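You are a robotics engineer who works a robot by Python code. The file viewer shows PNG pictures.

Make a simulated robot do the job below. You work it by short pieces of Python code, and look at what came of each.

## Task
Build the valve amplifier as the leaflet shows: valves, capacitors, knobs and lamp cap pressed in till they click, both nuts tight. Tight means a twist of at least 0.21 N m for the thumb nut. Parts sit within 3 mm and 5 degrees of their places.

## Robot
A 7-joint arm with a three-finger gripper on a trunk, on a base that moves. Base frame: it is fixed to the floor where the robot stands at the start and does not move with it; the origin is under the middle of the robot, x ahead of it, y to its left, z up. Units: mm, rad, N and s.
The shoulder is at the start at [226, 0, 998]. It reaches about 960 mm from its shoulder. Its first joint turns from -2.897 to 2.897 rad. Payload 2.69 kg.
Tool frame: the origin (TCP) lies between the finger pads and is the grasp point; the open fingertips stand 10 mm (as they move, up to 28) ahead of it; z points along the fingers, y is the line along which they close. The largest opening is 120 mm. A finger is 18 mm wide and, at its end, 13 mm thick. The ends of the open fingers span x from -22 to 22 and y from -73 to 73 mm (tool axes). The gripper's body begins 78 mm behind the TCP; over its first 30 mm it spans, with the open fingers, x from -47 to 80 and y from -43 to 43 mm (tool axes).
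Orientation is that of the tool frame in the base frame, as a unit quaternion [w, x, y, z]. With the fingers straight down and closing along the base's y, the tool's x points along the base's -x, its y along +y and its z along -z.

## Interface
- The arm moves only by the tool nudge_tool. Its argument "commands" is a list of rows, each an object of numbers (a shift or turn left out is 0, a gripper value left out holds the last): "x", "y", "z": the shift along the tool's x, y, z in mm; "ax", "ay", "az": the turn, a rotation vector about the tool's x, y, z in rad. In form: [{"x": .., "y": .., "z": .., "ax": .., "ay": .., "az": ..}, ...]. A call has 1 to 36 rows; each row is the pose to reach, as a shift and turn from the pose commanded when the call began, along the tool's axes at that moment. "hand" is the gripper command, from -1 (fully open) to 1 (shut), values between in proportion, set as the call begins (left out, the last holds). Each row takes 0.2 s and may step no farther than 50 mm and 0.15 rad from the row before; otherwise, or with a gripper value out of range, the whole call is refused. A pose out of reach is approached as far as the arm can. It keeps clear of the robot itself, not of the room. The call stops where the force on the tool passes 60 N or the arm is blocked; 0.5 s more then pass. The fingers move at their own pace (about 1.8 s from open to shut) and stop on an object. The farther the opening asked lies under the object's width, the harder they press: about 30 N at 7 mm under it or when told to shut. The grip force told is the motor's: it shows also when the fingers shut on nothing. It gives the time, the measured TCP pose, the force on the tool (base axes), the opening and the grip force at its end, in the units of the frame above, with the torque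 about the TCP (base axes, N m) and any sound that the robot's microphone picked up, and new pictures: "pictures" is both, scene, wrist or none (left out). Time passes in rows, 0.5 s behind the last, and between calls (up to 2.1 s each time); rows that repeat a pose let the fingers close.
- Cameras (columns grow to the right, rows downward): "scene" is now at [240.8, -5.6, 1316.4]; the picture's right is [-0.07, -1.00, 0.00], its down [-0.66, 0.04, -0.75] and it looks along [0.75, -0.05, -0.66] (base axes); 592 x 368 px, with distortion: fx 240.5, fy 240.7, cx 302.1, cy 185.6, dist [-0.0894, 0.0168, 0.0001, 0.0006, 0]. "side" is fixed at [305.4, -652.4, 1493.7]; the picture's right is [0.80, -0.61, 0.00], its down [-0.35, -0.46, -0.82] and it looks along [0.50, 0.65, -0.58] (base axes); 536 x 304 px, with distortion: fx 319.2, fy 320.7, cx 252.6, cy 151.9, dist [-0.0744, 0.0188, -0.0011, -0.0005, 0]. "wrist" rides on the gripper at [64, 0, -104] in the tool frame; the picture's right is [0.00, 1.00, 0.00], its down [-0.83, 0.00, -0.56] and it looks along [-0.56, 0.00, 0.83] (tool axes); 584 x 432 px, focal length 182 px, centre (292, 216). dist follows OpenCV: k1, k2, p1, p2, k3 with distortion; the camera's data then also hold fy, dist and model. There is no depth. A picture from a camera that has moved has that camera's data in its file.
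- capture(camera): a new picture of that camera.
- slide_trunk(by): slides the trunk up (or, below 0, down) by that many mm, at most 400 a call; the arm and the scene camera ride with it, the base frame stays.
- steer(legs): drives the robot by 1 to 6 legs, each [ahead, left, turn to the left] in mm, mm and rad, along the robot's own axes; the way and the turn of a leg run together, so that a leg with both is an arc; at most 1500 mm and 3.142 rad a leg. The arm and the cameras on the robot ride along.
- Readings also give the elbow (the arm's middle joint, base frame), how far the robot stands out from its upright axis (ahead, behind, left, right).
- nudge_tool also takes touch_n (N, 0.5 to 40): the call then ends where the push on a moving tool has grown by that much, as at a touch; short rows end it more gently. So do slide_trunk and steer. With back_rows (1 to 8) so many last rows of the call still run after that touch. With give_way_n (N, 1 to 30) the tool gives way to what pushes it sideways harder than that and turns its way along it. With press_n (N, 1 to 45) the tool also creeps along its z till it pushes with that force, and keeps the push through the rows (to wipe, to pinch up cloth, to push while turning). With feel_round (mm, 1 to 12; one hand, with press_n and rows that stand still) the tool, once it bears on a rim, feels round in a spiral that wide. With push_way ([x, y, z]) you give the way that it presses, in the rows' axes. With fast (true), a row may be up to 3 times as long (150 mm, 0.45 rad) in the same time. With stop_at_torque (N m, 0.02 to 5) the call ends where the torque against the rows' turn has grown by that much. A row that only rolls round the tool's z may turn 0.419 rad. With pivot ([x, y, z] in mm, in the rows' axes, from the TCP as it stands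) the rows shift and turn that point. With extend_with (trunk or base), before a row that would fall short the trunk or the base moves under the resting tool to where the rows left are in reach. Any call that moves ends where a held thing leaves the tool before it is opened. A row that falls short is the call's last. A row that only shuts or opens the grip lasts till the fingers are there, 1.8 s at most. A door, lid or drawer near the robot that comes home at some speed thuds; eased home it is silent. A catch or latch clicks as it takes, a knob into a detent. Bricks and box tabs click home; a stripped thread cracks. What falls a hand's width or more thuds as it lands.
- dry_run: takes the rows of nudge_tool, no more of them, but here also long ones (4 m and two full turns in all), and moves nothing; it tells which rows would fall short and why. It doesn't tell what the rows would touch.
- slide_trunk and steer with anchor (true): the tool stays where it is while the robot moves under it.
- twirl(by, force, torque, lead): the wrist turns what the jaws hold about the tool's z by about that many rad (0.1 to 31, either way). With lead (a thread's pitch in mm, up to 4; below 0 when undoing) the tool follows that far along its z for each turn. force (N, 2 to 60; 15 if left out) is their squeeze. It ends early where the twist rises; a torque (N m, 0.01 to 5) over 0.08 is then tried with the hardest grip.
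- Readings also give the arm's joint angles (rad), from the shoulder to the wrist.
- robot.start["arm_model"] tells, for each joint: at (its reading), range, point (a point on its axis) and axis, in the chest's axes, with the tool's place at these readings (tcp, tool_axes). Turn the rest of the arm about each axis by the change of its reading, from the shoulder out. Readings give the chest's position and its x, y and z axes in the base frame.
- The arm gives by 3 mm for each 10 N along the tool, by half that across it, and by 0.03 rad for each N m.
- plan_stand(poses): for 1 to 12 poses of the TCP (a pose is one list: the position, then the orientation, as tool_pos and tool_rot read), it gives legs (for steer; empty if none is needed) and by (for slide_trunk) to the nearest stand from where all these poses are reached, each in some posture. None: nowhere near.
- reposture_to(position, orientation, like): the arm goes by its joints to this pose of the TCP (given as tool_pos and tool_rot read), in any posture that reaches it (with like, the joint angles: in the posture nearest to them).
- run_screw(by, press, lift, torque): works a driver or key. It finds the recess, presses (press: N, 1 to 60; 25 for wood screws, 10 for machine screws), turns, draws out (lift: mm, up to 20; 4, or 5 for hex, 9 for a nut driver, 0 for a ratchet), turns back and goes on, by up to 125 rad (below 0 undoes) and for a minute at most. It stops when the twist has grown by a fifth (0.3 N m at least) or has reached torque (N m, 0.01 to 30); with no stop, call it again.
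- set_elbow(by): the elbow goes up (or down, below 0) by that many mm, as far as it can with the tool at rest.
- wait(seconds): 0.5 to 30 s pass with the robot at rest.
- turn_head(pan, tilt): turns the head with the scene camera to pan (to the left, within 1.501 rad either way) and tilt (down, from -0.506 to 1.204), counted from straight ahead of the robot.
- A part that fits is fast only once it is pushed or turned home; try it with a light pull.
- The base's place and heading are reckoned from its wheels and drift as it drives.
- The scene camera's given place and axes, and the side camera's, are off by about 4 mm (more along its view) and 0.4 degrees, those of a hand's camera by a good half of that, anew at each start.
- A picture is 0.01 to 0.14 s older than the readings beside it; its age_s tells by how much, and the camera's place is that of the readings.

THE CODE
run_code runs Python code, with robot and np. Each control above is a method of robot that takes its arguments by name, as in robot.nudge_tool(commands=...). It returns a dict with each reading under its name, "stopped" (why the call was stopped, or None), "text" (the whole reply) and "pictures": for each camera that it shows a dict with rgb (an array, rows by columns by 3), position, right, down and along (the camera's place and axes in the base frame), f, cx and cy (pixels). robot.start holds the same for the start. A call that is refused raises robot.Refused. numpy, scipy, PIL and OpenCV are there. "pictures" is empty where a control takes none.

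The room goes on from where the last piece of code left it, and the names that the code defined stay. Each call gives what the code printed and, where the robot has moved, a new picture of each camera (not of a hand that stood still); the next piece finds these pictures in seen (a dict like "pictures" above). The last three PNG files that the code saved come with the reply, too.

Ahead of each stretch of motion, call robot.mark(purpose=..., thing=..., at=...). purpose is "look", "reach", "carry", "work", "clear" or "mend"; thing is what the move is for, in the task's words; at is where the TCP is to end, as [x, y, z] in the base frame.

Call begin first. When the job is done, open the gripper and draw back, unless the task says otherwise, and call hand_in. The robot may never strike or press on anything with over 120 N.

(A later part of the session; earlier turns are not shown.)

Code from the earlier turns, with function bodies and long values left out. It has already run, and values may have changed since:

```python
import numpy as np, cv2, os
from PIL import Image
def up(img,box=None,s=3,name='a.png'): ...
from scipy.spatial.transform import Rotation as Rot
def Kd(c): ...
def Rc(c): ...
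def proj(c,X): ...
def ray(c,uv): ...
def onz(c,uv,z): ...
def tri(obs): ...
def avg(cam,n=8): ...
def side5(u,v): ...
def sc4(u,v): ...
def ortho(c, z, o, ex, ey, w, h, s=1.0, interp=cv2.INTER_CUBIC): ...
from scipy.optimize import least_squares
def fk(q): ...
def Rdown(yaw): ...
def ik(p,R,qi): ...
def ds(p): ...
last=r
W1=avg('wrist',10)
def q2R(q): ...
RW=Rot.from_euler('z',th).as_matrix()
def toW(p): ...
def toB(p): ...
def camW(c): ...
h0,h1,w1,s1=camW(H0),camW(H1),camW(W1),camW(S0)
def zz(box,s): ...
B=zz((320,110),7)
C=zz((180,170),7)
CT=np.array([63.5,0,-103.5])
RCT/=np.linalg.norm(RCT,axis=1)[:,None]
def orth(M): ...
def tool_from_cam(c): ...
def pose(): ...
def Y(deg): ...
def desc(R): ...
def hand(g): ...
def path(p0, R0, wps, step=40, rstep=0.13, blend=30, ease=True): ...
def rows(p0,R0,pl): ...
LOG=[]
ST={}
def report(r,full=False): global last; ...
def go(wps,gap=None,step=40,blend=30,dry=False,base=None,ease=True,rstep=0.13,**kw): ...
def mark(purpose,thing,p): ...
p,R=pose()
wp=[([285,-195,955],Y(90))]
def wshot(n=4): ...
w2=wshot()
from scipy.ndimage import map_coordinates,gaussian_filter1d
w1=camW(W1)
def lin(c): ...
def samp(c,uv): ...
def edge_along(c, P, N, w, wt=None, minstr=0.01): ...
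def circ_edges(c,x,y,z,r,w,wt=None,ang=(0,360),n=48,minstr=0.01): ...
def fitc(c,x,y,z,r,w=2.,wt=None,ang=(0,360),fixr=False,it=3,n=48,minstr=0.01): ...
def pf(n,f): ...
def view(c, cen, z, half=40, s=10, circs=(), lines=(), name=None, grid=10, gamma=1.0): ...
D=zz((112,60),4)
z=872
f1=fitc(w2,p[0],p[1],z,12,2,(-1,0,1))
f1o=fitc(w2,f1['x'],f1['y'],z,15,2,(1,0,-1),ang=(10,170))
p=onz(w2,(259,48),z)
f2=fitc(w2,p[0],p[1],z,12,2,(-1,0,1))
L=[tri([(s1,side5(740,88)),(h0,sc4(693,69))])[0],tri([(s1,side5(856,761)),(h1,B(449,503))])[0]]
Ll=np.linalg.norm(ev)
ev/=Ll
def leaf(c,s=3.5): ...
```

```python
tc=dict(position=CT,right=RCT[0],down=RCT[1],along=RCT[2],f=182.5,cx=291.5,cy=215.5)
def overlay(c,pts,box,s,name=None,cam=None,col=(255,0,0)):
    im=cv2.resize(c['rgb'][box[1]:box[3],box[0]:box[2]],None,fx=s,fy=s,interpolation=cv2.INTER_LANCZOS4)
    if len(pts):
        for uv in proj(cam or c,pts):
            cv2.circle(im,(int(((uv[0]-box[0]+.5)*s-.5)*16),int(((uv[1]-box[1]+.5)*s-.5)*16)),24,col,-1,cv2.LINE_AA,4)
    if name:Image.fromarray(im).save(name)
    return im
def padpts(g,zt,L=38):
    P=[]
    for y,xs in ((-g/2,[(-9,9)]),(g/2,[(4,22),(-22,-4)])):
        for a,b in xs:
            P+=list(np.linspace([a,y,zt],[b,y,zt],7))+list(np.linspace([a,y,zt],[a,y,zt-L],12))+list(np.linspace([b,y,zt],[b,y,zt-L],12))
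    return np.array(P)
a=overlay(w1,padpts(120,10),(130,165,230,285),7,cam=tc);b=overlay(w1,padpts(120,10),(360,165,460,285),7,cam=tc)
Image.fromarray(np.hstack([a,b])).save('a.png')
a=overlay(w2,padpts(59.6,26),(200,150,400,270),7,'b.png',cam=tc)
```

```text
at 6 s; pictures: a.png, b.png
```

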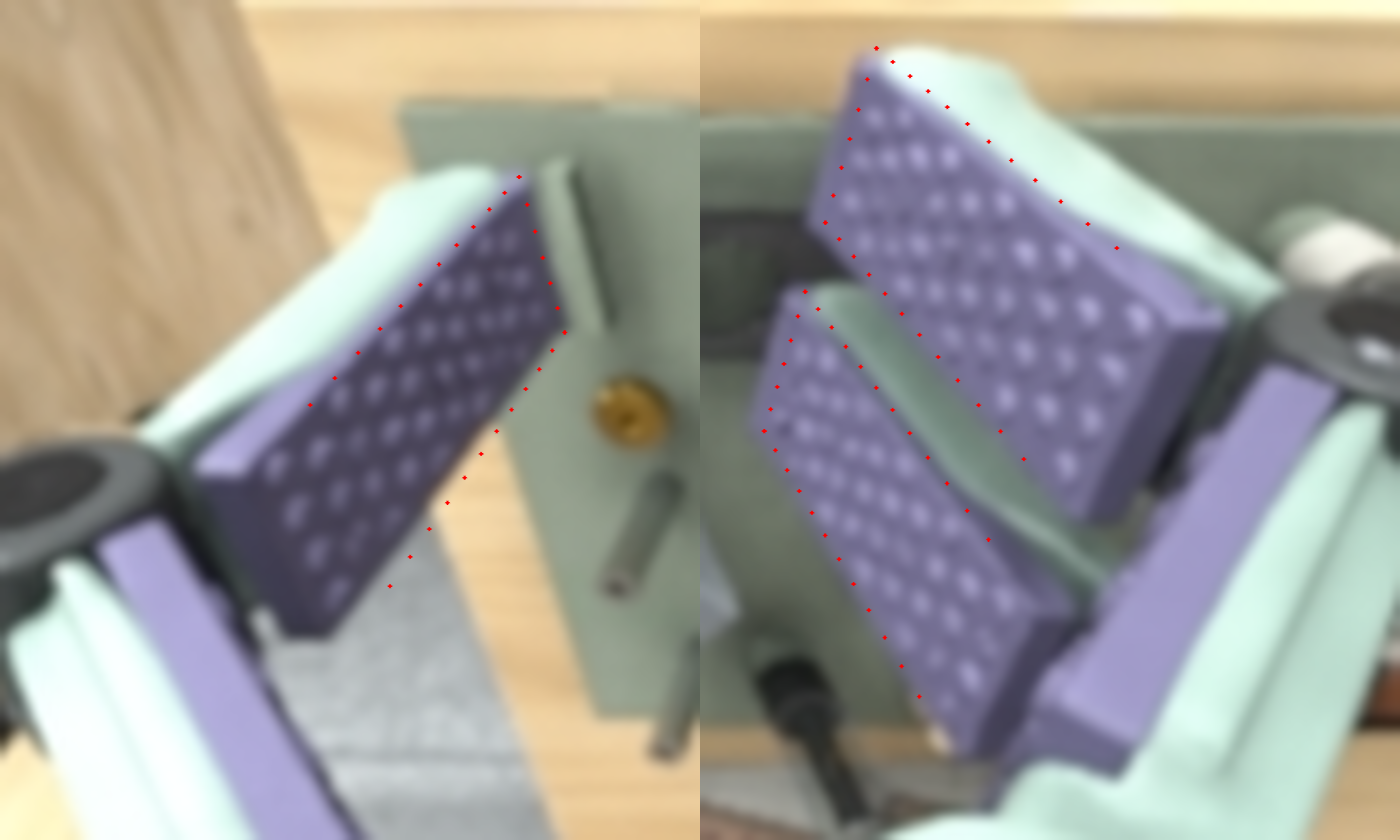

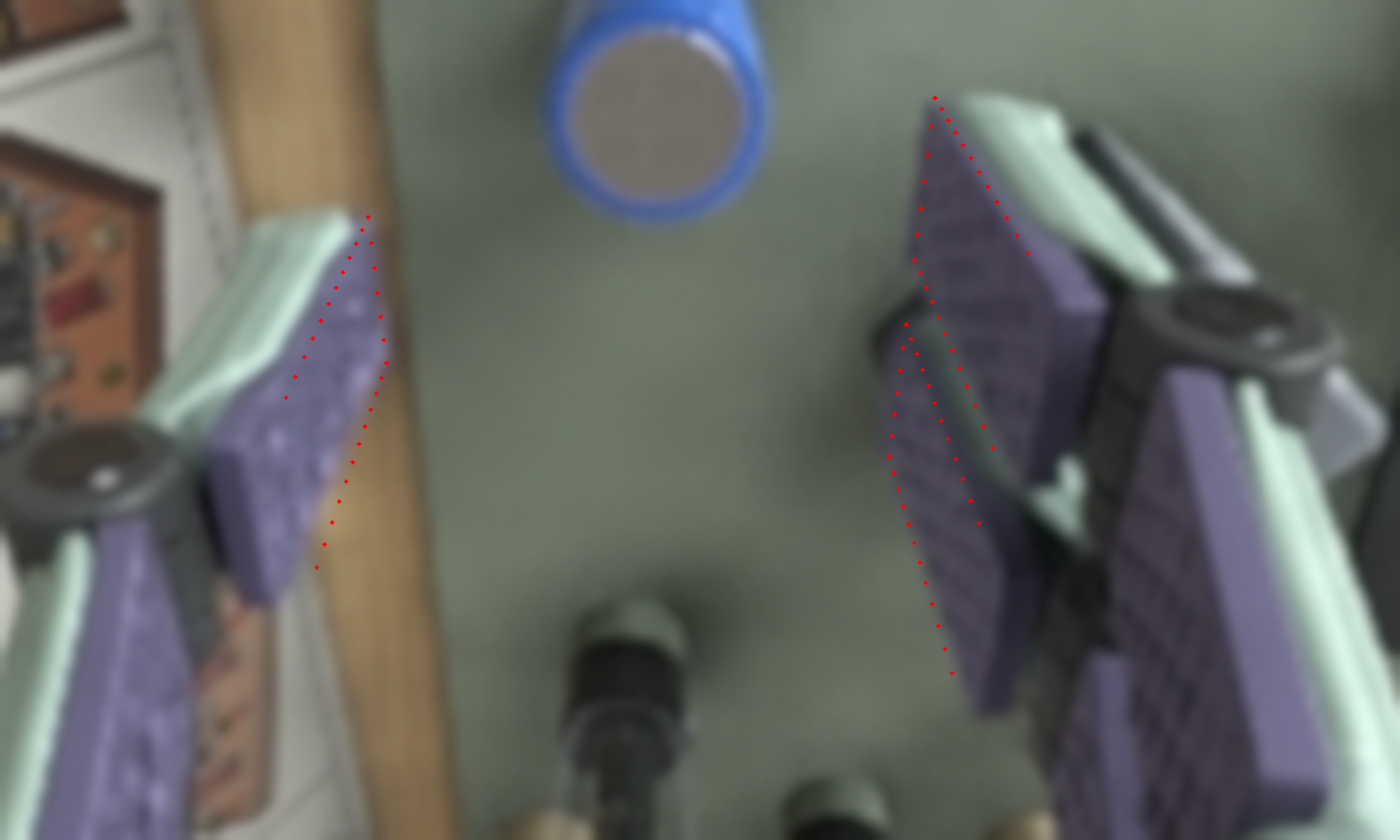

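```python
FL=zz((130,165),7);FR=lambda u,v:zz((360,165),7)(u-700,v);F2=zz((200,150),7)
# (gap idx, x, side, tip/base, pixel)
FING=[(0,9,-1,0,FL(530,172)),(0,-9,-1,0,FL(567,326)),(0,9,-1,1,FL(243,472)),(0,-9,-1,1,FL(328,636)),
(0,22,1,0,FR(857,57)),(0,4,1,0,FR(806,222)),(0,22,1,1,FR(1172,330)),(0,4,1,1,FR(1085,522)),
(0,-4,1,0,FR(785,292)),(0,-22,1,0,FR(750,420)),(0,-4,1,1,FR(1030,620)),(0,-22,1,1,FR(970,757)),
(1,9,-1,0,F2(372,215)),(1,-9,-1,0,F2(391,352)),(1,9,-1,1,F2(240,450)),(1,-9,-1,1,F2(274,600)),
(1,22,1,0,F2(928,100)),(1,4,1,0,F2(909,255)),(1,22,1,1,F2(1060,305)),(1,-4,1,0,F2(897,325)),(1,-22,1,0,F2(881,445)),(1,-22,1,1,F2(982,712))]
def mountcam(m,tp=np.zeros(3),tR=np.eye(3),base=None):
    Rm=RCT@Rot.from_rotvec(m[3:6]).as_matrix().T@tR.T
    c=dict(base) if base is not None else dict(f=182.5,cx=291.5,cy=215.5)
    c.update(position=tp+tR@(CT+m[:3]),right=Rm[0],down=Rm[1],along=Rm[2]);return c
def fingres(m,g):
    # g: zt0,zt1,L,toe,dgap
    c=mountcam(m);P=[];U=[]
    for gi,x,sd,b,uv in FING:
        P.append([x,sd*((120,59.6)[gi]/2+g[4]+b*g[3]),g[gi]-b*g[2]]);U.append(uv)
    return np.r_[((proj(c,P)-U)/0.5).ravel(),(g[0]-10)/.5,g[4]/.5]
def mprior(m): return np.r_[m[:3]/2,m[3:6]/0.003]
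s=least_squares(lambda v:np.r_[fingres(v[:6],v[6:]),mprior(v)],np.r_[np.zeros(6),10,26,40,0,0])
np.set_printoptions(precision=3);print(s.x,np.sqrt(np.diag(np.linalg.inv(s.jac.T@s.jac))));print(s.fun[:44].reshape(-1,2).T*.5);np.set_printoptions(precision=2)
G0=s.x[6:]
# circles seen in both hand views
VW={'w1':w1,'w2':w2};CIR={};OBS=[]
def addobs(name,vn,f):
    global OBS
    OBS=[o for o in OBS if not(o[0]==name and o[1]==vn)]+[(name,vn,f['e'])]
    CIR.setdefault(name,np.array([f['x'],f['y'],f['z'],f['r']]));pf(name+'@'+vn,f)
ims=[]
for name,z,r_,wt,ua,ub in [('cap1',866,13.5,(-1,0,1),D(728,426),C(985,720)),('cap2',866,13.5,(-1,0,1),(259,48),C(746,765)),('ph5',811,19,(-1,-1,-1),(492,24),C(674,229)),('ph4',813,19,(-1,-1,-1),(466,89),C(816,233)),('ph2',816,19,(-1,-1,-1),D(1272,494),C(1130,245))]:
    for vn,uv in(('w2',ua),('w1',ub)):
        c=VW[vn];p=onz(c,uv,z);f=fitc(c,p[0],p[1],z,r_,3.5 if vn=='w1' else 2.5,wt);addobs(name,vn,f);ims.append(view(c,(f['x'],f['y']),z,30,5,[f],gamma=.7))
Image.fromarray(np.vstack([np.hstack(ims[0::2]),np.hstack(ims[1::2])])).save('a.png')
```

```text
[ 3.037  0.704 -4.265  0.004 -0.004 -0.003 10.267 27.87  47.214  2.076  0.934] [0.31  0.336 0.713 0.002 0.003 0.002 0.486 0.566 0.359 0.187 0.21 ]
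[[ 0.252  1.061 -0.308  0.138 -0.376  0.026  1.04  -1.283  0.289 -0.261  0.988 -1.321 -0.36  -0.59   0.046  0.118 -0.172 -0.275  0.631  0.308  0.274 -0.428]
 [ 0.595 -0.117 -0.542  1.426  0.212  0.401 -1.178  1.07  -0.156  0.713 -1.693  0.625 -0.173  0.167 -1.349  1.068  0.387  0.232 -0.373 -0.929  0.033  0.336]]
cap1@w2 (284.23 -193.51 866.0) r 13.53 n 46 rms 0.15
cap1@w1 (280.40 -195.81 866.0) r 11.78 n 32 rms 0.32
cap2@w2 (311.50 -288.24 866.0) r 14.00 n 48 rms 0.04
cap2@w1 (307.83 -292.10 866.0) r 11.93 n 27 rms 0.23
ph5@w2 (93.83 -312.02 811.0) r 17.08 n 29 rms 0.23
ph5@w1 (92.55 -312.88 811.0) r 16.63 n 36 rms 0.31
ph4@w2 (92.97 -261.77 813.0) r 17.59 n 29 rms 0.22
ph4@w1 (91.30 -261.87 813.0) r 15.07 n 33 rms 0.30
ph2@w2 (90.20 -152.86 816.0) r 18.61 n 33 rms 0.32
ph2@w1 (93.45 -156.11 816.0) r 16.89 n 30 rms 0.49
at 6 s; pictures: a.png
```

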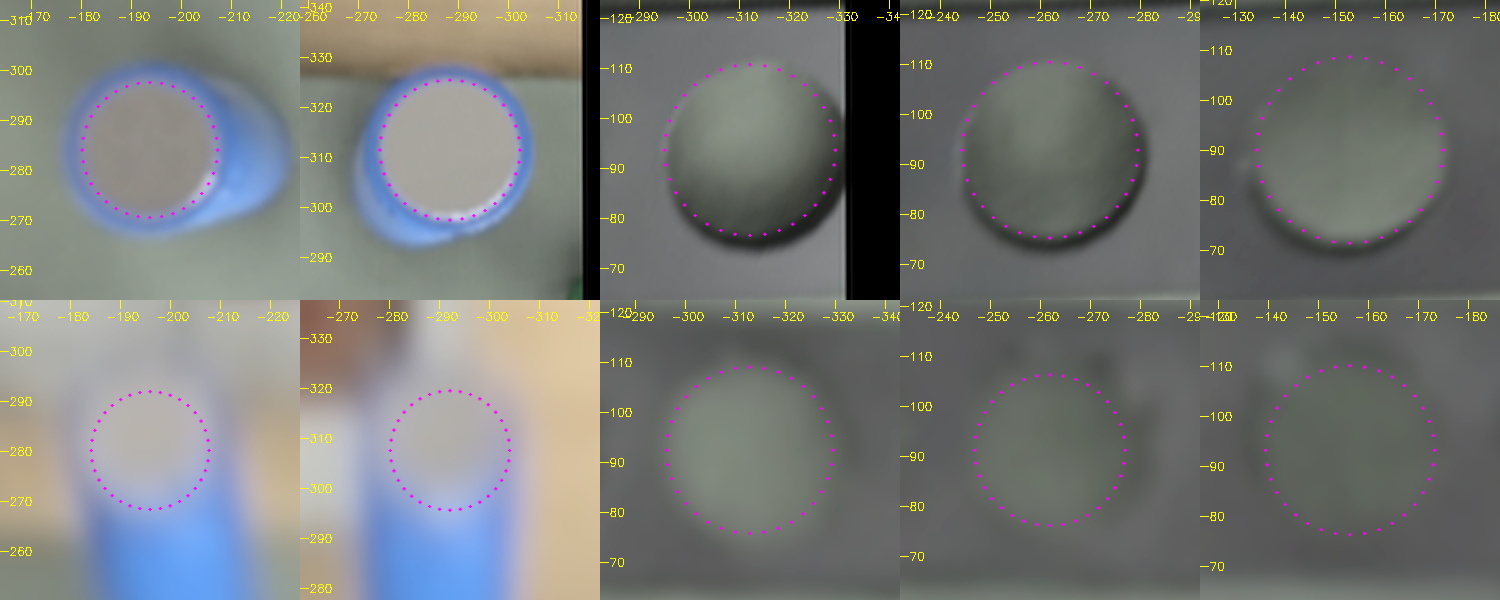

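```python
def fingres(m,g):
    # g: zt0,zt1,L,toe,dgap,dw tip,dw base
    c=mountcam(m);P=[];U=[]
    for gi,x,sd,b,uv in FING:
        e=1 if x in(9,22,-4) else -1
        P.append([x+e*g[5+b],sd*((120,59.6)[gi]/2+g[4]+b*g[3]),g[gi]-b*g[2]]);U.append(uv)
    return np.r_[((proj(c,P)-U)/0.5).ravel(),(g[0]-10)/.5,g[4]/.5,g[5]/.5,g[3]/.5]
s=least_squares(lambda v:np.r_[fingres(v[:6],v[6:]),mprior(v)],np.r_[np.zeros(6),10,26,40,0,0,0,0])
np.set_printoptions(precision=3);print(s.x,np.sqrt(np.diag(np.linalg.inv(s.jac.T@s.jac))));print(s.fun[:44].reshape(-1,2).T*.5,s.fun[44:]);np.set_printoptions(precision=2)
up(w1['rgb'],(130,165,230,285),10,'a.png');up(w1['rgb'],(360,165,460,285),10,'b.png')
```

```text
[ 1.678  0.619 -3.476  0.004  0.    -0.004 10.217 27.344 47.084  1.679  0.534 -0.213 -0.934] [0.334 0.33  0.723 0.002 0.003 0.002 0.486 0.57  0.359 0.175 0.218 0.122 0.111]
[[-0.05   0.646  0.047 -0.716 -0.094  0.396  0.602 -0.359  0.483  0.009  0.524 -0.759 -0.307 -0.603  0.765  0.308 -0.245 -0.312 -0.128  0.197  0.195 -0.729]
 [ 0.389 -0.527  0.426  0.214 -0.093 -0.146 -0.281 -0.584 -0.066  0.593 -0.455 -0.063 -0.089  0.056 -0.086  0.26   0.316 -0.052  0.748 -0.615  0.155 -0.04 ]] [ 0.435  1.069 -0.426  3.357  0.839  0.309 -1.738  1.242  0.014 -1.172]
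at 6 s; pictures: a.png, b.png
```

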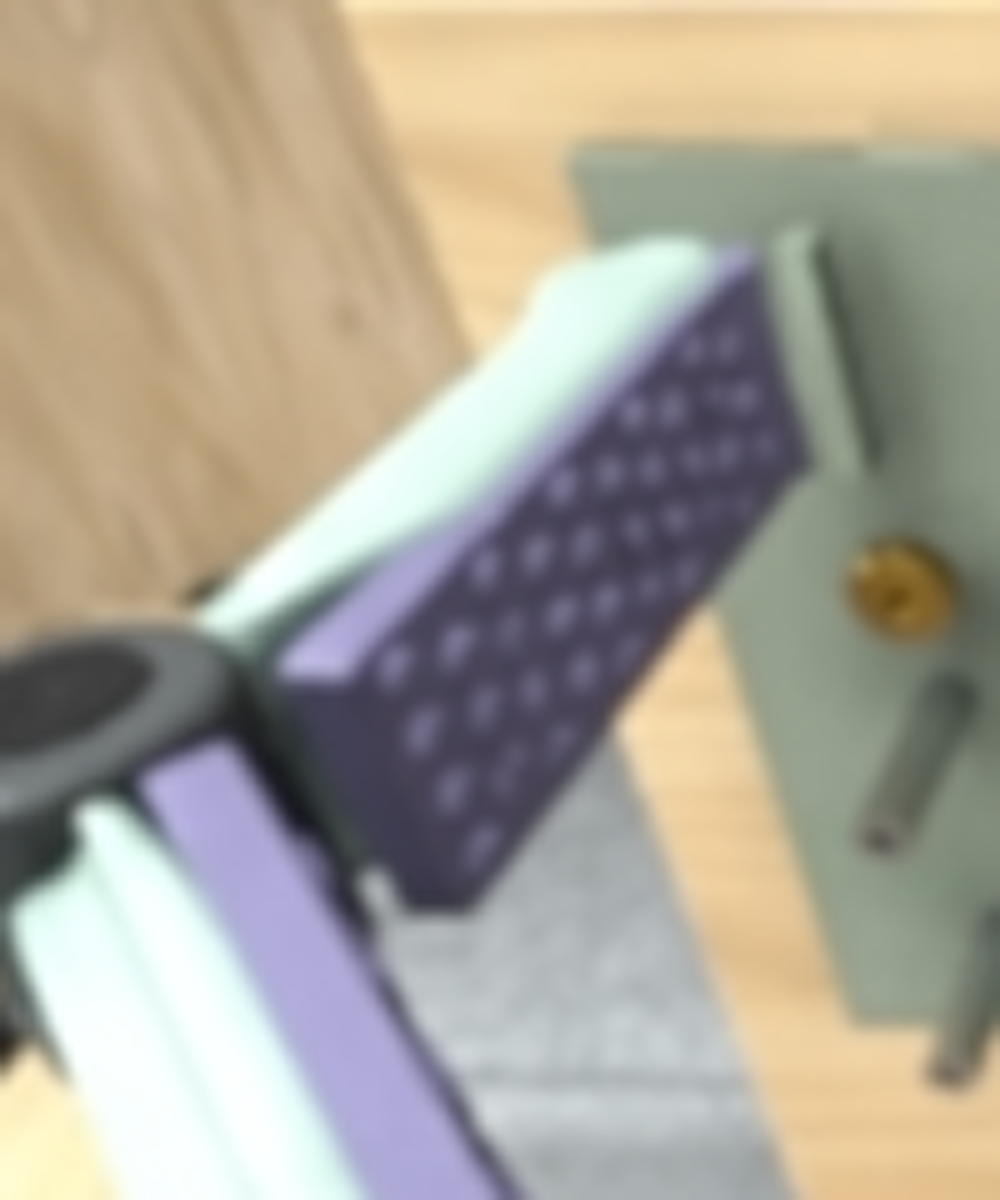

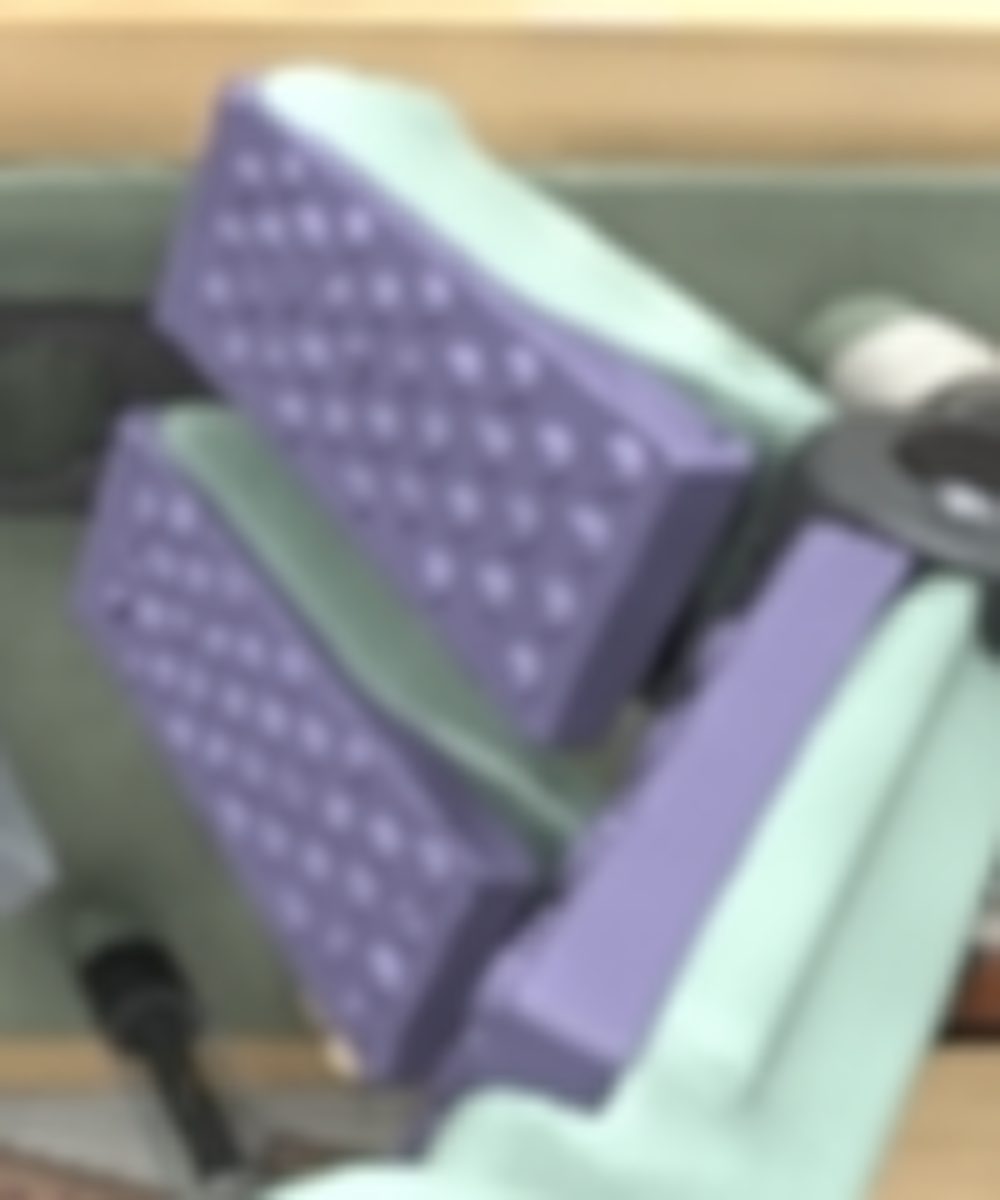

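```python
PO={}  # name -> {view:(uv,sigma)}
MNT=np.zeros(6);PTS={};DV={}
def corr(vn):
    c=VW[vn];lin(c);return mountcam(MNT,c['tp']+DV.get(vn,np.zeros(3)),c['tR'],c)
def addpt(name,vn,uv,sg=0.3): PO.setdefault(name,{})[vn]=(np.array(uv,float),sg)
def addfit(name,vn,c,f,sg=0.3): addpt(name,vn,proj(c,[f['x'],f['y'],f['z']])[0],sg);pf(name+'@'+vn,f)
for name,uv in [('cap1',(284.23,-193.51)),('cap2',(311.5,-288.24))]: addpt(name,'w2',proj(w2,[*uv,866])[0],.2)
for name,uv in [('cap1',(280.4,-195.81)),('cap2',(307.83,-292.1))]: addpt(name,'w1',proj(w1,[*uv,866])[0],.4)
addpt('nut1','w2',(402.5,43),.5);addpt('nut1','w1',C(714,432),.5)
GF=np.r_[10,27,46,1,0,0,0.];EXTRA=[]
def BA(show=True,sv=0.3,fw=0.5):
    global MNT,GF
    names=[n for n in PO if len(PO[n])>=2 or n in ZP];vs=sorted({v for n in names for v in PO[n]})
    for n in names:
        if n not in PTS:
            PTS[n]=tri([(corr(v),o[0]) for v,o in PO[n].items()])[0] if len(PO[n])>1 else onz(corr(list(PO[n])[0]),list(PO[n].values())[0][0],ZP[n][0])
    idx={n:i for i,n in enumerate(names)}
    byv={v:[n for n in names if v in PO[n]] for v in vs}
    U={v:np.array([PO[n][v][0] for n in byv[v]]) for v in vs};SG={v:np.array([PO[n][v][1] for n in byv[v]])[:,None] for v in vs};I={v:[idx[n] for n in byv[v]] for v in vs}
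    def res(x,det=False):
        m=x[:6];g=x[6:13];dv=x[13:13+3*len(vs)].reshape(-1,3);X=x[13+3*len(vs):].reshape(-1,3)
        out=[fingres(m,g)*fw,mprior(m),dv.ravel()/sv];dd={}
        for k,v in enumerate(vs):
            c=mountcam(m,VW[v]['tp']+dv[k],VW[v]['tR']);e=proj(c,X[I[v]])-U[v];dd[v]=e;out.append((e/SG[v]).ravel())
        out.append([(X[idx[n],2]-z)/s_ for n,(z,s_) in ZP.items() if n in idx])
        for fn in EXTRA: out.append(fn(m,{n:X[i] for n,i in idx.items()}))
        return dd if det else np.concatenate(out)
    x0=np.r_[MNT,GF,np.concatenate([DV.get(v,np.zeros(3)) for v in vs]),np.concatenate([PTS[n] for n in names])]
    s=least_squares(res,x0,loss='soft_l1',f_scale=2.,x_scale='jac');x=s.x;sd=np.sqrt(np.diag(np.linalg.pinv(s.jac.T@s.jac)))
    MNT=x[:6];GF=x[6:13]
    for k,v in enumerate(vs):DV[v]=x[13+3*k:16+3*k]
    o=13+3*len(vs)
    for n,i in idx.items():PTS[n]=x[o+3*i:o+3*i+3]
    print('mount',MNT[:3],MNT[3:]*1000,'sd',sd[:3],sd[3:6]*1000,'fing',GF)
    dd=res(x,True)
    if show:
        for v in vs: print(' ',v,'dv',DV[v],'rms %.2f'%np.sqrt((dd[v]**2).mean()),{n:e.round(1).tolist() for n,e in zip(byv[v],dd[v]) if np.abs(e).max()>.6})
        for n,i in idx.items():
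            if show is True or n in show: print('  ',n,PTS[n],'sd',sd[o+3*i:o+3*i+3],len(PO[n]))
ZP={}
BA()
```

```text
mount [ 1.57  0.49 -2.66] [ 2.27 -0.54 -3.  ] sd [0.56 0.33 1.26] [2.15 2.58 1.98] fing [10.58 27.64 46.82  1.71  0.38 -0.23 -0.96]
  w1 dv [0.   0.01 0.  ] rms 0.27 {}
  w2 dv [-0.   -0.01 -0.  ] rms 0.06 {}
   cap1 [ 283.94 -193.59  864.53] sd [0.43 0.72 2.19] 2
   cap2 [ 312.09 -290.29  864.47] sd [0.6  0.86 2.44] 2
   nut1 [ 177.25 -302.52  817.38] sd [0.96 0.87 2.03] 2
at 6 s; pictures: none, as the robot has not moved
```

```python
tgt=[283.9,-193.6,862]
mark('reach','capacitor',tgt)
r=go([(tgt,Y(90))],gap=50,step=28,blend=22)
def shot(vn,n=4):
    VW[vn]=wshot(n);return corr(vn)
c=shot('w3')
up(c['rgb'],(112,0,472,310),4,'a.png')
Image.fromarray(np.hstack([view(c,PTS['cap1'],865,35,10,[(*PTS['cap1'],13.5)]),view(c,PTS['cap2'],865,35,10,[(*PTS['cap2'],13.5)])])).save('b.png')
```

```text
t 7.7 stop None | cam-tcp [ 283.18 -197.08  860.75] yaw 90.15 zaxis(mrad) [2.2 2.3] | read [ 282.88 -195.73  860.  ] | F [ 0.08  0.44 -0.1 ] M [-0.01  0.01  0.01] gap 49.4 grip 0.2 q [-0.436, 1.773, 1.511, 1.651, 1.365, 1.614, 0.349]
    joints allow a turn about the tool's z of: [2.618, -3.491]
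    rows 5 miss [-0.72 -3.48 -1.25]
at 8 s; pictures: scene, wrist, side, a.png, b.png
```

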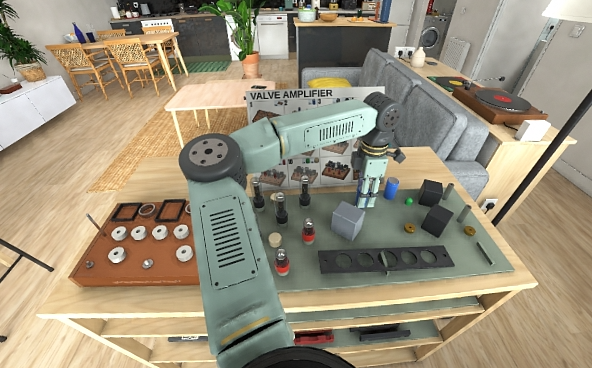

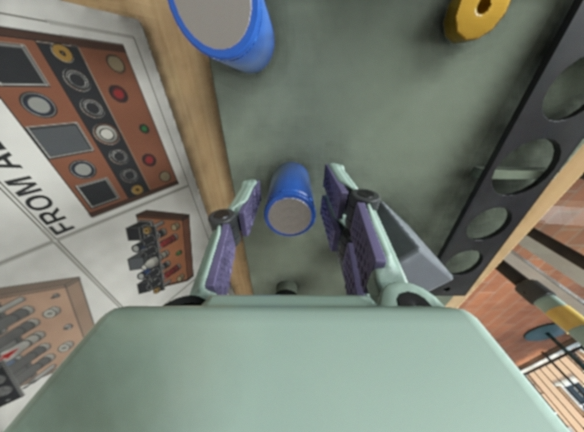

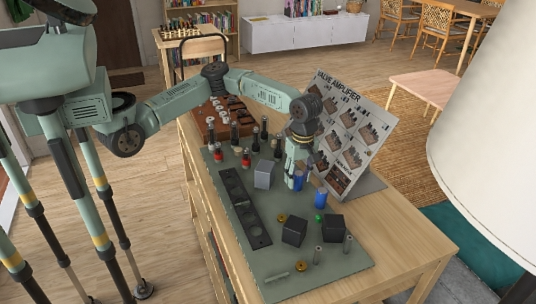

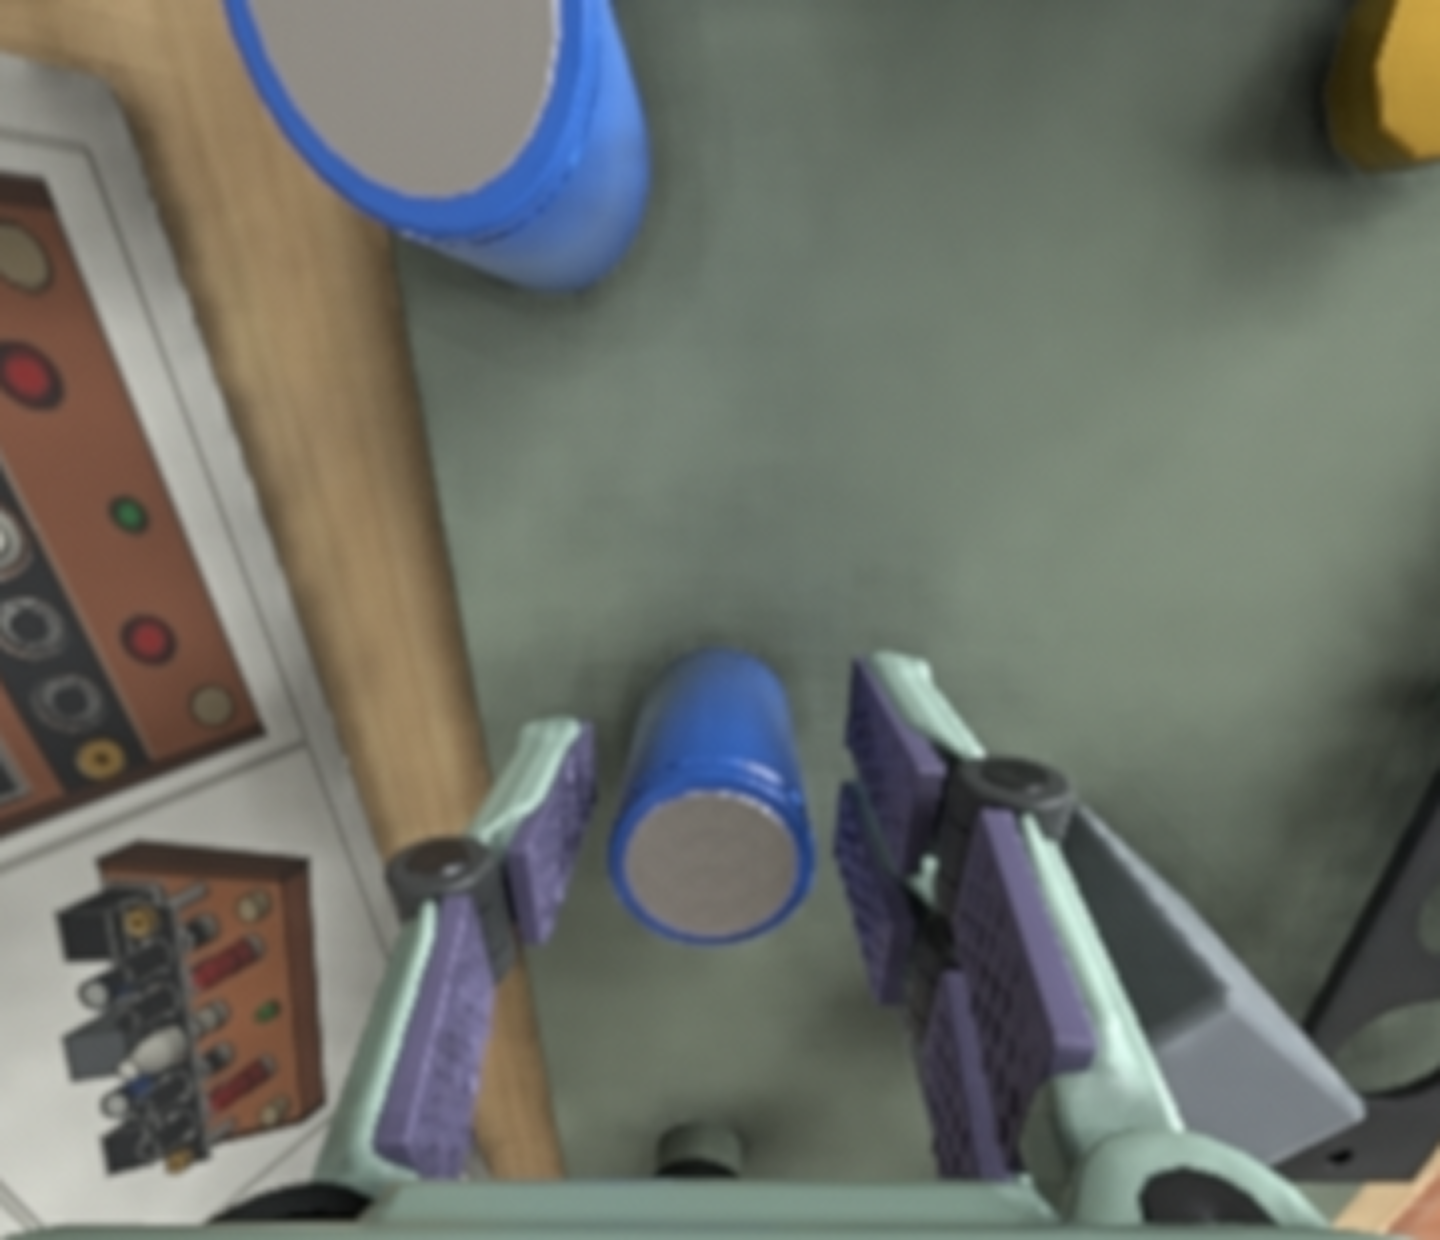

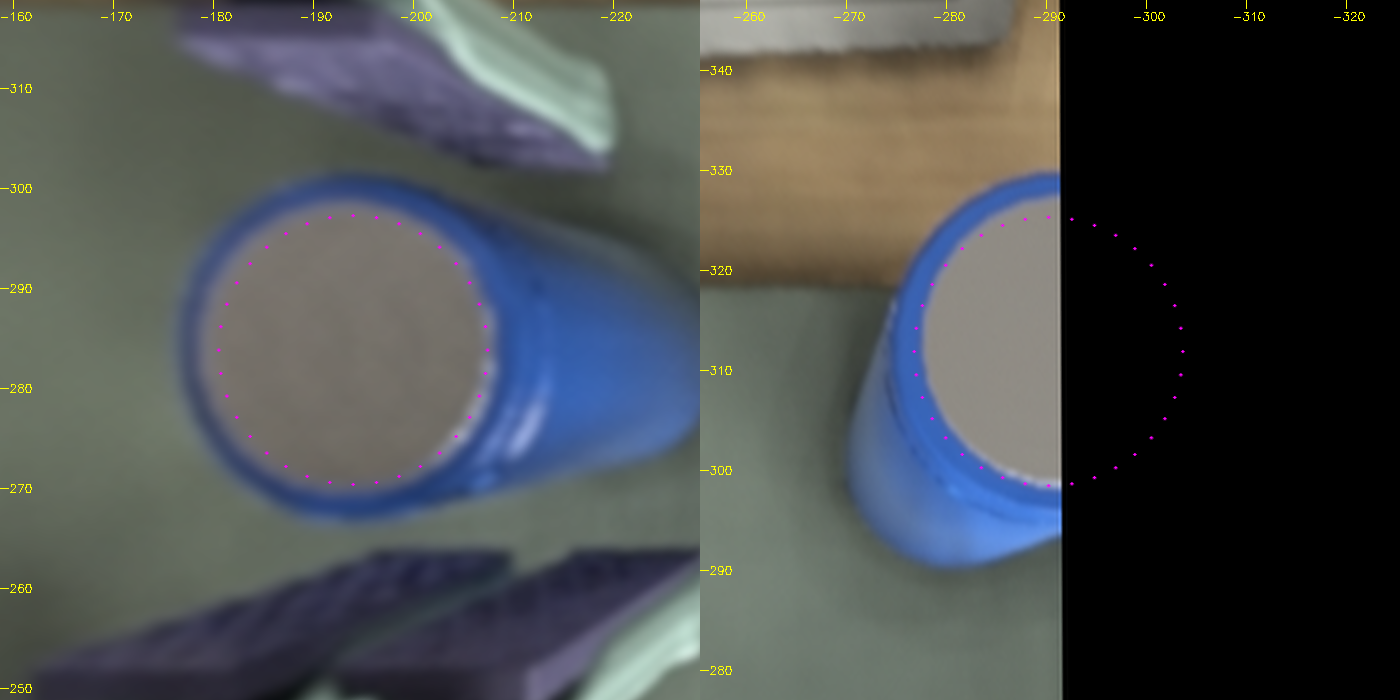

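```python
p,R=pose();print(p,desc(R),VW['w3']['tp'],tool_from_cam(seen['wrist'])[0])
def gray(c):
    if 'g' not in c: c['g']=(c['f32']@np.float32([.299,.587,.114])).astype(np.float32)
    return c['g']
def patch(c,X,e1,e2,half,res):
    t=np.arange(-half,half+1e-6,res);u,v=np.meshgrid(t,t)
    uv=proj(c,(X+u[...,None]*e1+v[...,None]*e2).reshape(-1,3)).reshape(u.shape+(2,)).astype(np.float32)
    ok=uv.min()>1 and uv[...,0].max()<c['rgb'].shape[1]-2 and uv[...,1].max()<c['rgb'].shape[0]-2
    return cv2.remap(gray(c),uv[...,0],uv[...,1],cv2.INTER_CUBIC),ok,uv
def mmpp(c,X,e1,e2):
    J=np.stack([proj(c,X+e)[0]-proj(c,X)[0] for e in(e1,e2)],1);return 1/np.linalg.svd(J)[1]
def match(ca,cb,X,e1,e2,half=8,srch=5,res=0.4,mincc=0.93):
    X=np.array(X,float);sa,sb=mmpp(ca,X,e1,e2).mean(),mmpp(cb,X,e1,e2).mean()
    A_,oa,_=patch(ca,X,e1,e2,half,res);B_,ob,_=patch(cb,X,e1,e2,half+srch,res)
    if not(oa and ob):return None
    sg=np.sqrt(abs(sa**2-sb**2))*.9/res
    if sg>.3:
        if sa<sb:A_=cv2.GaussianBlur(A_,(0,0),sg)
        else:B_=cv2.GaussianBlur(B_,(0,0),sg)
    m=cv2.matchTemplate(B_,A_,cv2.TM_CCOEFF_NORMED);j,i=np.unravel_index(m.argmax(),m.shape)
    if m[j,i]<mincc or min(i,j)<1 or max(i,j)>len(m)-2:return None
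    g=np.array([m[j,i+1]-m[j,i-1],m[j+1,i]-m[j-1,i]])/2;xy=(m[j+1,i+1]+m[j-1,i-1]-m[j+1,i-1]-m[j-1,i+1])/4
    Hs=np.array([[m[j,i+1]+m[j,i-1]-2*m[j,i],xy],[xy,m[j+1,i]+m[j-1,i]-2*m[j,i]]]);ev_=np.linalg.eigvalsh(-Hs)
    if ev_[0]<0.15*ev_[1]:return None
    d=(np.array([i,j])-np.linalg.solve(Hs,g)-(len(m)-1)/2)*res
    return X+d[0]*e1+d[1]*e2,m[j,i]
# leaflet points
D3=zz((112,0),4)
pairs=[('red1',D(324,132),D3(29,374)),('grn',D(366,219),D3(129,514)),('red2',D(370,300),D3(149,637)),('nutL',D(340,375),D3(101,759)),('knobL',D(399,349),D3(213,705))]
c2,c3=corr('w2'),corr('w3')
Xs=np.array([tri([(c2,a),(c3,b)])[0] for n,a,b in pairs]);print(Xs)
X2,_=tri([(c2,D(62,742)),(c3,(65,303))]);print(X2,_)
```

```text
[ 283.18 -197.08  860.75] yaw 90.15 zaxis(mrad) [2.2 2.3] [ 283.18 -197.08  860.75] [ 283.18 -197.08  860.75]
[[ 391.62 -261.2   829.27]
 [ 387.6  -240.63  825.36]
 [ 390.76 -219.78  828.57]
 [ 398.77 -201.3   842.48]
 [ 387.83 -204.27  823.03]]
[548.27 -56.63 847.14] [array([0.29, 0.17]), array([-0.46, -0.18])]
at 8 s; pictures: none, as the robot has not moved
```

```python
LP=np.array([391.2,-240,829.]);le1=np.array([0,1.,0]);le2=np.array([.49,0,.872]);le2/=np.linalg.norm(le2)
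def automatch(pre,va,vb,Xs,e1,e2,sg=0.4,**kw):
    ca,cb=corr(va),corr(vb);gray(VW[va]);gray(VW[vb]);ca['g']=VW[va]['g'];cb['g']=VW[vb]['g'];k=0
    for i,X in enumerate(Xs):
        n='%s%d'%(pre,i)
        if n in PO and va in PO[n]:
            v=ray(ca,PO[n][va][0]);nn=np.cross(e1,e2);X0=PTS.get(n,X);X=ca['position']+v*((X0-ca['position'])@nn)/(v@nn)
        m=match(ca,cb,X,e1,e2,**kw)
        if m is None: continue
        if not(n in PO and va in PO[n]): addpt(n,va,proj(ca,X)[0],sg)
        addpt(n,vb,proj(cb,m[0])[0],sg);k+=1
    print(pre,va,vb,'matches',k)
LX=[LP+a*le1+b*le2 for a in np.arange(-50,180,18) for b in np.arange(-8,150,18)]
automatch('L','w2','w3',LX,le1,le2,half=9,srch=4)
f=fitc(c3,284,-193.5,865,14,2,(-1,0,1));addfit('cap1','w3',c3,f,.25)
f=fitc(c3,312.5,-291.5,865,14,2,(-1,0,1),ang=(0,180));addfit('cap2','w3',c3,f,.6)
f=fitc(c3,284,-193.5,865,17.3,1.5,(1,0,-1),ang=(0,180));pf('outer',f)
BA(show=['cap1','cap2','nut1'])
```

```text
L w2 w3 matches 23
cap1@w3 (284.12 -193.50 865.0) r 14.55 n 48 rms 0.08
cap2@w3 (312.92 -292.19 865.0) r 14.68 n 45 rms 0.04
outer (284.12 -193.18 865.0) r 17.20 n 48 rms 0.07
mount [ 1.53  0.58 -1.99] [ 2.49 -3.46 -2.55] sd [0.55 0.31 1.19] [1.98 1.99 1.97] fing [10.45 27.28 46.45  1.76  0.14 -0.28 -0.99]
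  w1 dv [0.1  0.01 0.12] rms 0.35 {}
  w2 dv [ 0.03 -0.77  0.14] rms 0.08 {}
  w3 dv [-0.14  0.73 -0.28] rms 0.07 {}
   cap1 [ 283.92 -194.72  867.48] sd [0.3  0.75 1.53] 3
   cap2 [ 311.53 -289.91  867.92] sd [0.44 0.71 1.6 ] 3
   nut1 [ 177.96 -302.22  818.33] sd [0.88 0.75 1.91] 2
at 8 s; pictures: none, as the robot has not moved
```

```python
def rel(dp,n=1,hold=0,R1=None,gap=None,**kw):
    # shift dp (bench axes) in n rows, then hold rows
    p0,R0=pose();dp=np.array(dp,float);dr=np.zeros(3) if R1 is None else Rot.from_matrix(R1@R0.T).as_rotvec()
    pl=[(p0+dp*(k+1)/n,Rot.from_rotvec(dr*(k+1)/n).as_matrix()@R0) for k in range(n)];pl+= [pl[-1]]*hold
    if gap is not None: kw['hand']=hand(gap)
    r=robot.nudge_tool(commands=rows(p0,R0,pl),**kw);report(r);print('    moved',ST['p']-p0);return r
mark('reach','capacitor',[283.7,-194.7,861])
r=rel([0.4,2.0,0],1,2,gap=25)
c=shot('w4')
automatch('L','w3','w4',LX,le1,le2,half=9,srch=4,sg=.3)
f=fitc(c,284,-194.5,867.5,14,2,(-1,0,1));pf('top',f)
up(c['rgb'],(212,140,372,270),7,'a.png')
BA(show=['cap1','cap2'],sv=.8)
```

```text
t 8.4 stop None | cam-tcp [ 282.63 -193.79  862.02] yaw 90.10 zaxis(mrad) [ 0.1 -6. ] | read [ 282.82 -194.49  860.9 ] | F [0.5  0.77 0.6 ] M [ 0.01 -0.02  0.  ] gap 33.4 grip 21.4 q [-0.449, 1.772, 1.506, 1.656, 1.363, 1.611, 0.354]
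    mean force: [-0.19, 0.51, -0.36]
    joints allow a turn about the tool's z of: [2.618, -3.491]
    moved [-0.55  3.29  1.27]
L w3 w4 matches 33
top (282.56 -194.64 867.5) r 14.14 n 48 rms 0.08
mount [ 1.6   0.59 -2.18] [ 2.53 -2.95 -2.33] sd [0.55 0.35 1.22] [2.23 2.27 2.07] fing [10.49 27.4  46.55  1.76  0.21 -0.26 -0.98]
  w1 dv [ 0.35 -0.04  0.4 ] rms 0.28 {}
  w2 dv [-0.17 -0.89  0.52] rms 0.09 {}
  w3 dv [-0.34  0.63 -0.55] rms 0.25 {'L94': [0.8, -0.0], 'L112': [-1.8, 0.0]}
  w4 dv [ 0.16  0.23 -0.38] rms 0.24 {'L94': [-0.8, 0.0], 'L112': [1.6, -0.0]}
   cap1 [ 283.74 -194.76  867.15] sd [0.51 0.88 1.72] 3
   cap2 [ 311.47 -290.34  867.34] sd [0.65 0.8  1.8 ] 3
at 8 s; pictures: scene, wrist, side, a.png
```

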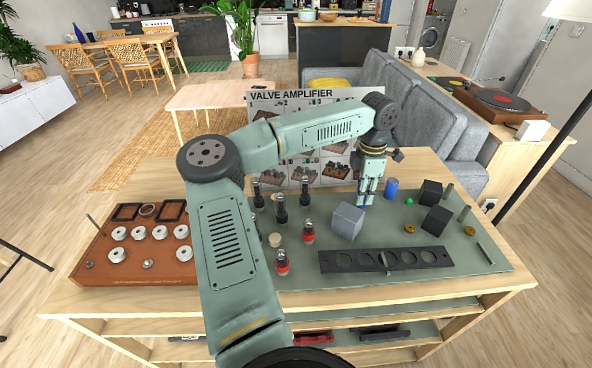

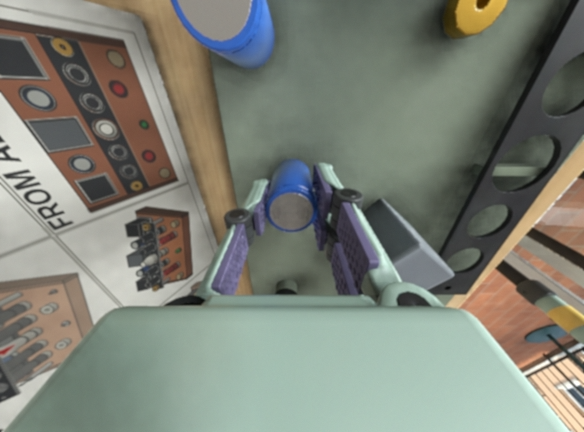

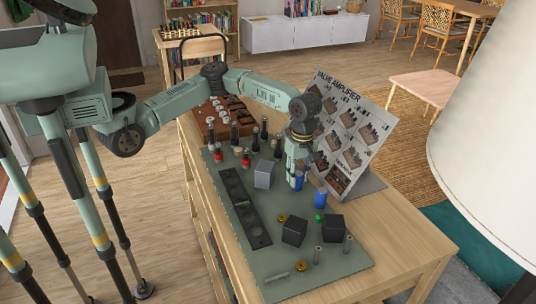

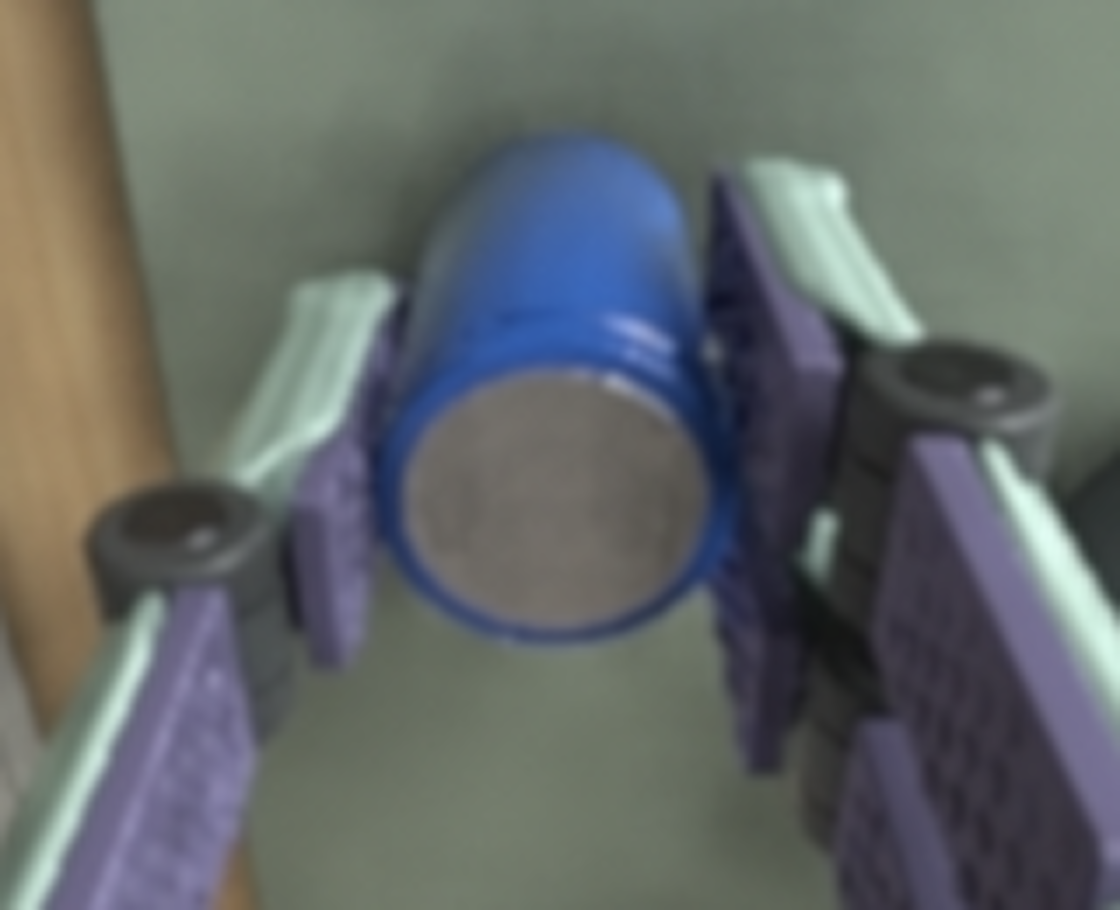

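```python
for p,R,pr,Rr in LOG: print(desc(R),'| read',desc(orth(Rr)), pr-p)
for q in ([-0.436,1.773,1.511,1.651,1.365,1.614,0.349],[-0.449,1.772,1.506,1.656,1.363,1.611,0.354]):
    a,b,_=fk(np.array(q));print(a,desc(b))
c3,c4=corr('w3'),corr('w4')
g3=cv2.cvtColor(c3['rgb'],cv2.COLOR_RGB2GRAY);g4=cv2.cvtColor(c4['rgb'],cv2.COLOR_RGB2GRAY)
mask=np.zeros_like(g3);mask[290:425,545:578]=255;mask[300:360,510:560]=255;mask[295:305,485:510]=255
pts=cv2.goodFeaturesToTrack(g3,25,0.02,7,mask=mask)
p4,st,err=cv2.calcOpticalFlowPyrLK(g3,g4,pts,None,winSize=(13,13),maxLevel=1)
for a,b in zip(pts[:,0],p4[:,0]):
    v=ray(c3,a);print(a,b-a,'res',b-proj(c4,c3['position']+v*2500)[0])
```

```text
yaw 90.19 zaxis(mrad) [0.8 3.4] | read yaw 89.77 zaxis(mrad) [-1.2 -1.6] [-0.84 -0.85  1.08]
yaw 90.15 zaxis(mrad) [2.2 2.3] | read yaw 89.77 zaxis(mrad) [-1.6  1.2] [-0.3   1.35 -0.75]
yaw 90.10 zaxis(mrad) [ 0.1 -6. ] | read yaw 89.86 zaxis(mrad) [-0.4 -7.2] [ 0.2  -0.7  -1.12]
[ 588.43 -209.32 -138.59] yaw 89.80 zaxis(mrad) [0.4 1.1]
[ 589.26 -205.49 -137.36] yaw 89.92 zaxis(mrad) [ 0.6 -6.2]
[550. 357.] [1.64 1.97] res [0.29 0.82]
[565. 387.] [2.25 2.74] res [0.4  1.29]
[572. 384.] [2.35 2.74] res [0.52 1.35]
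[555. 362.] [1.54 1.96] res [0.1  0.77]
[567. 348.] [1.62 1.91] res [0.34 0.92]
[575. 352.] [1.04 2.04] res [-0.31  1.05]
[571. 377.] [2.18 2.62] res [0.46 1.32]
[556. 387.] [2.09 2.66] res [0.29 1.16]
[560. 380.] [2.18 2.59] res [0.46 1.2 ]
[546. 366.] [1.62 2.14] res [0.16 0.87]
[557. 415.] [-5.32 -6.22] res [-7.53 -8.13]
[542. 352.] [1.79 1.96] res [0.53 0.83]
[567. 333.] [4.26 1.91] res [3.21 1.06]
[553. 296.] [0.52 0.04] res [ 0.02 -0.6 ]
[557. 354.] [1.49 1.99] res [0.16 0.9 ]
[546. 333.] [1.43 1.71] res [0.42 0.78]
[575. 341.] [3.   1.14] res [1.81 0.25]
[566. 357.] [1.41 2.14] res [0.01 1.05]
[532. 303.] [1.15 0.1 ] res [ 0.57 -0.66]
[553. 324.] [1.53 1.36] res [0.63 0.53]
[547. 291.] [0.68 0.08] res [ 0.25 -0.55]
[555. 345.] [1.66 2.08] res [0.46 1.07]
[524. 337.] [1.55 1.52] res [0.54 0.46]
[558. 305.] [-2.48 -2.39] res [-3.12 -3.07]
at 8 s; pictures: none, as the robot has not moved
```

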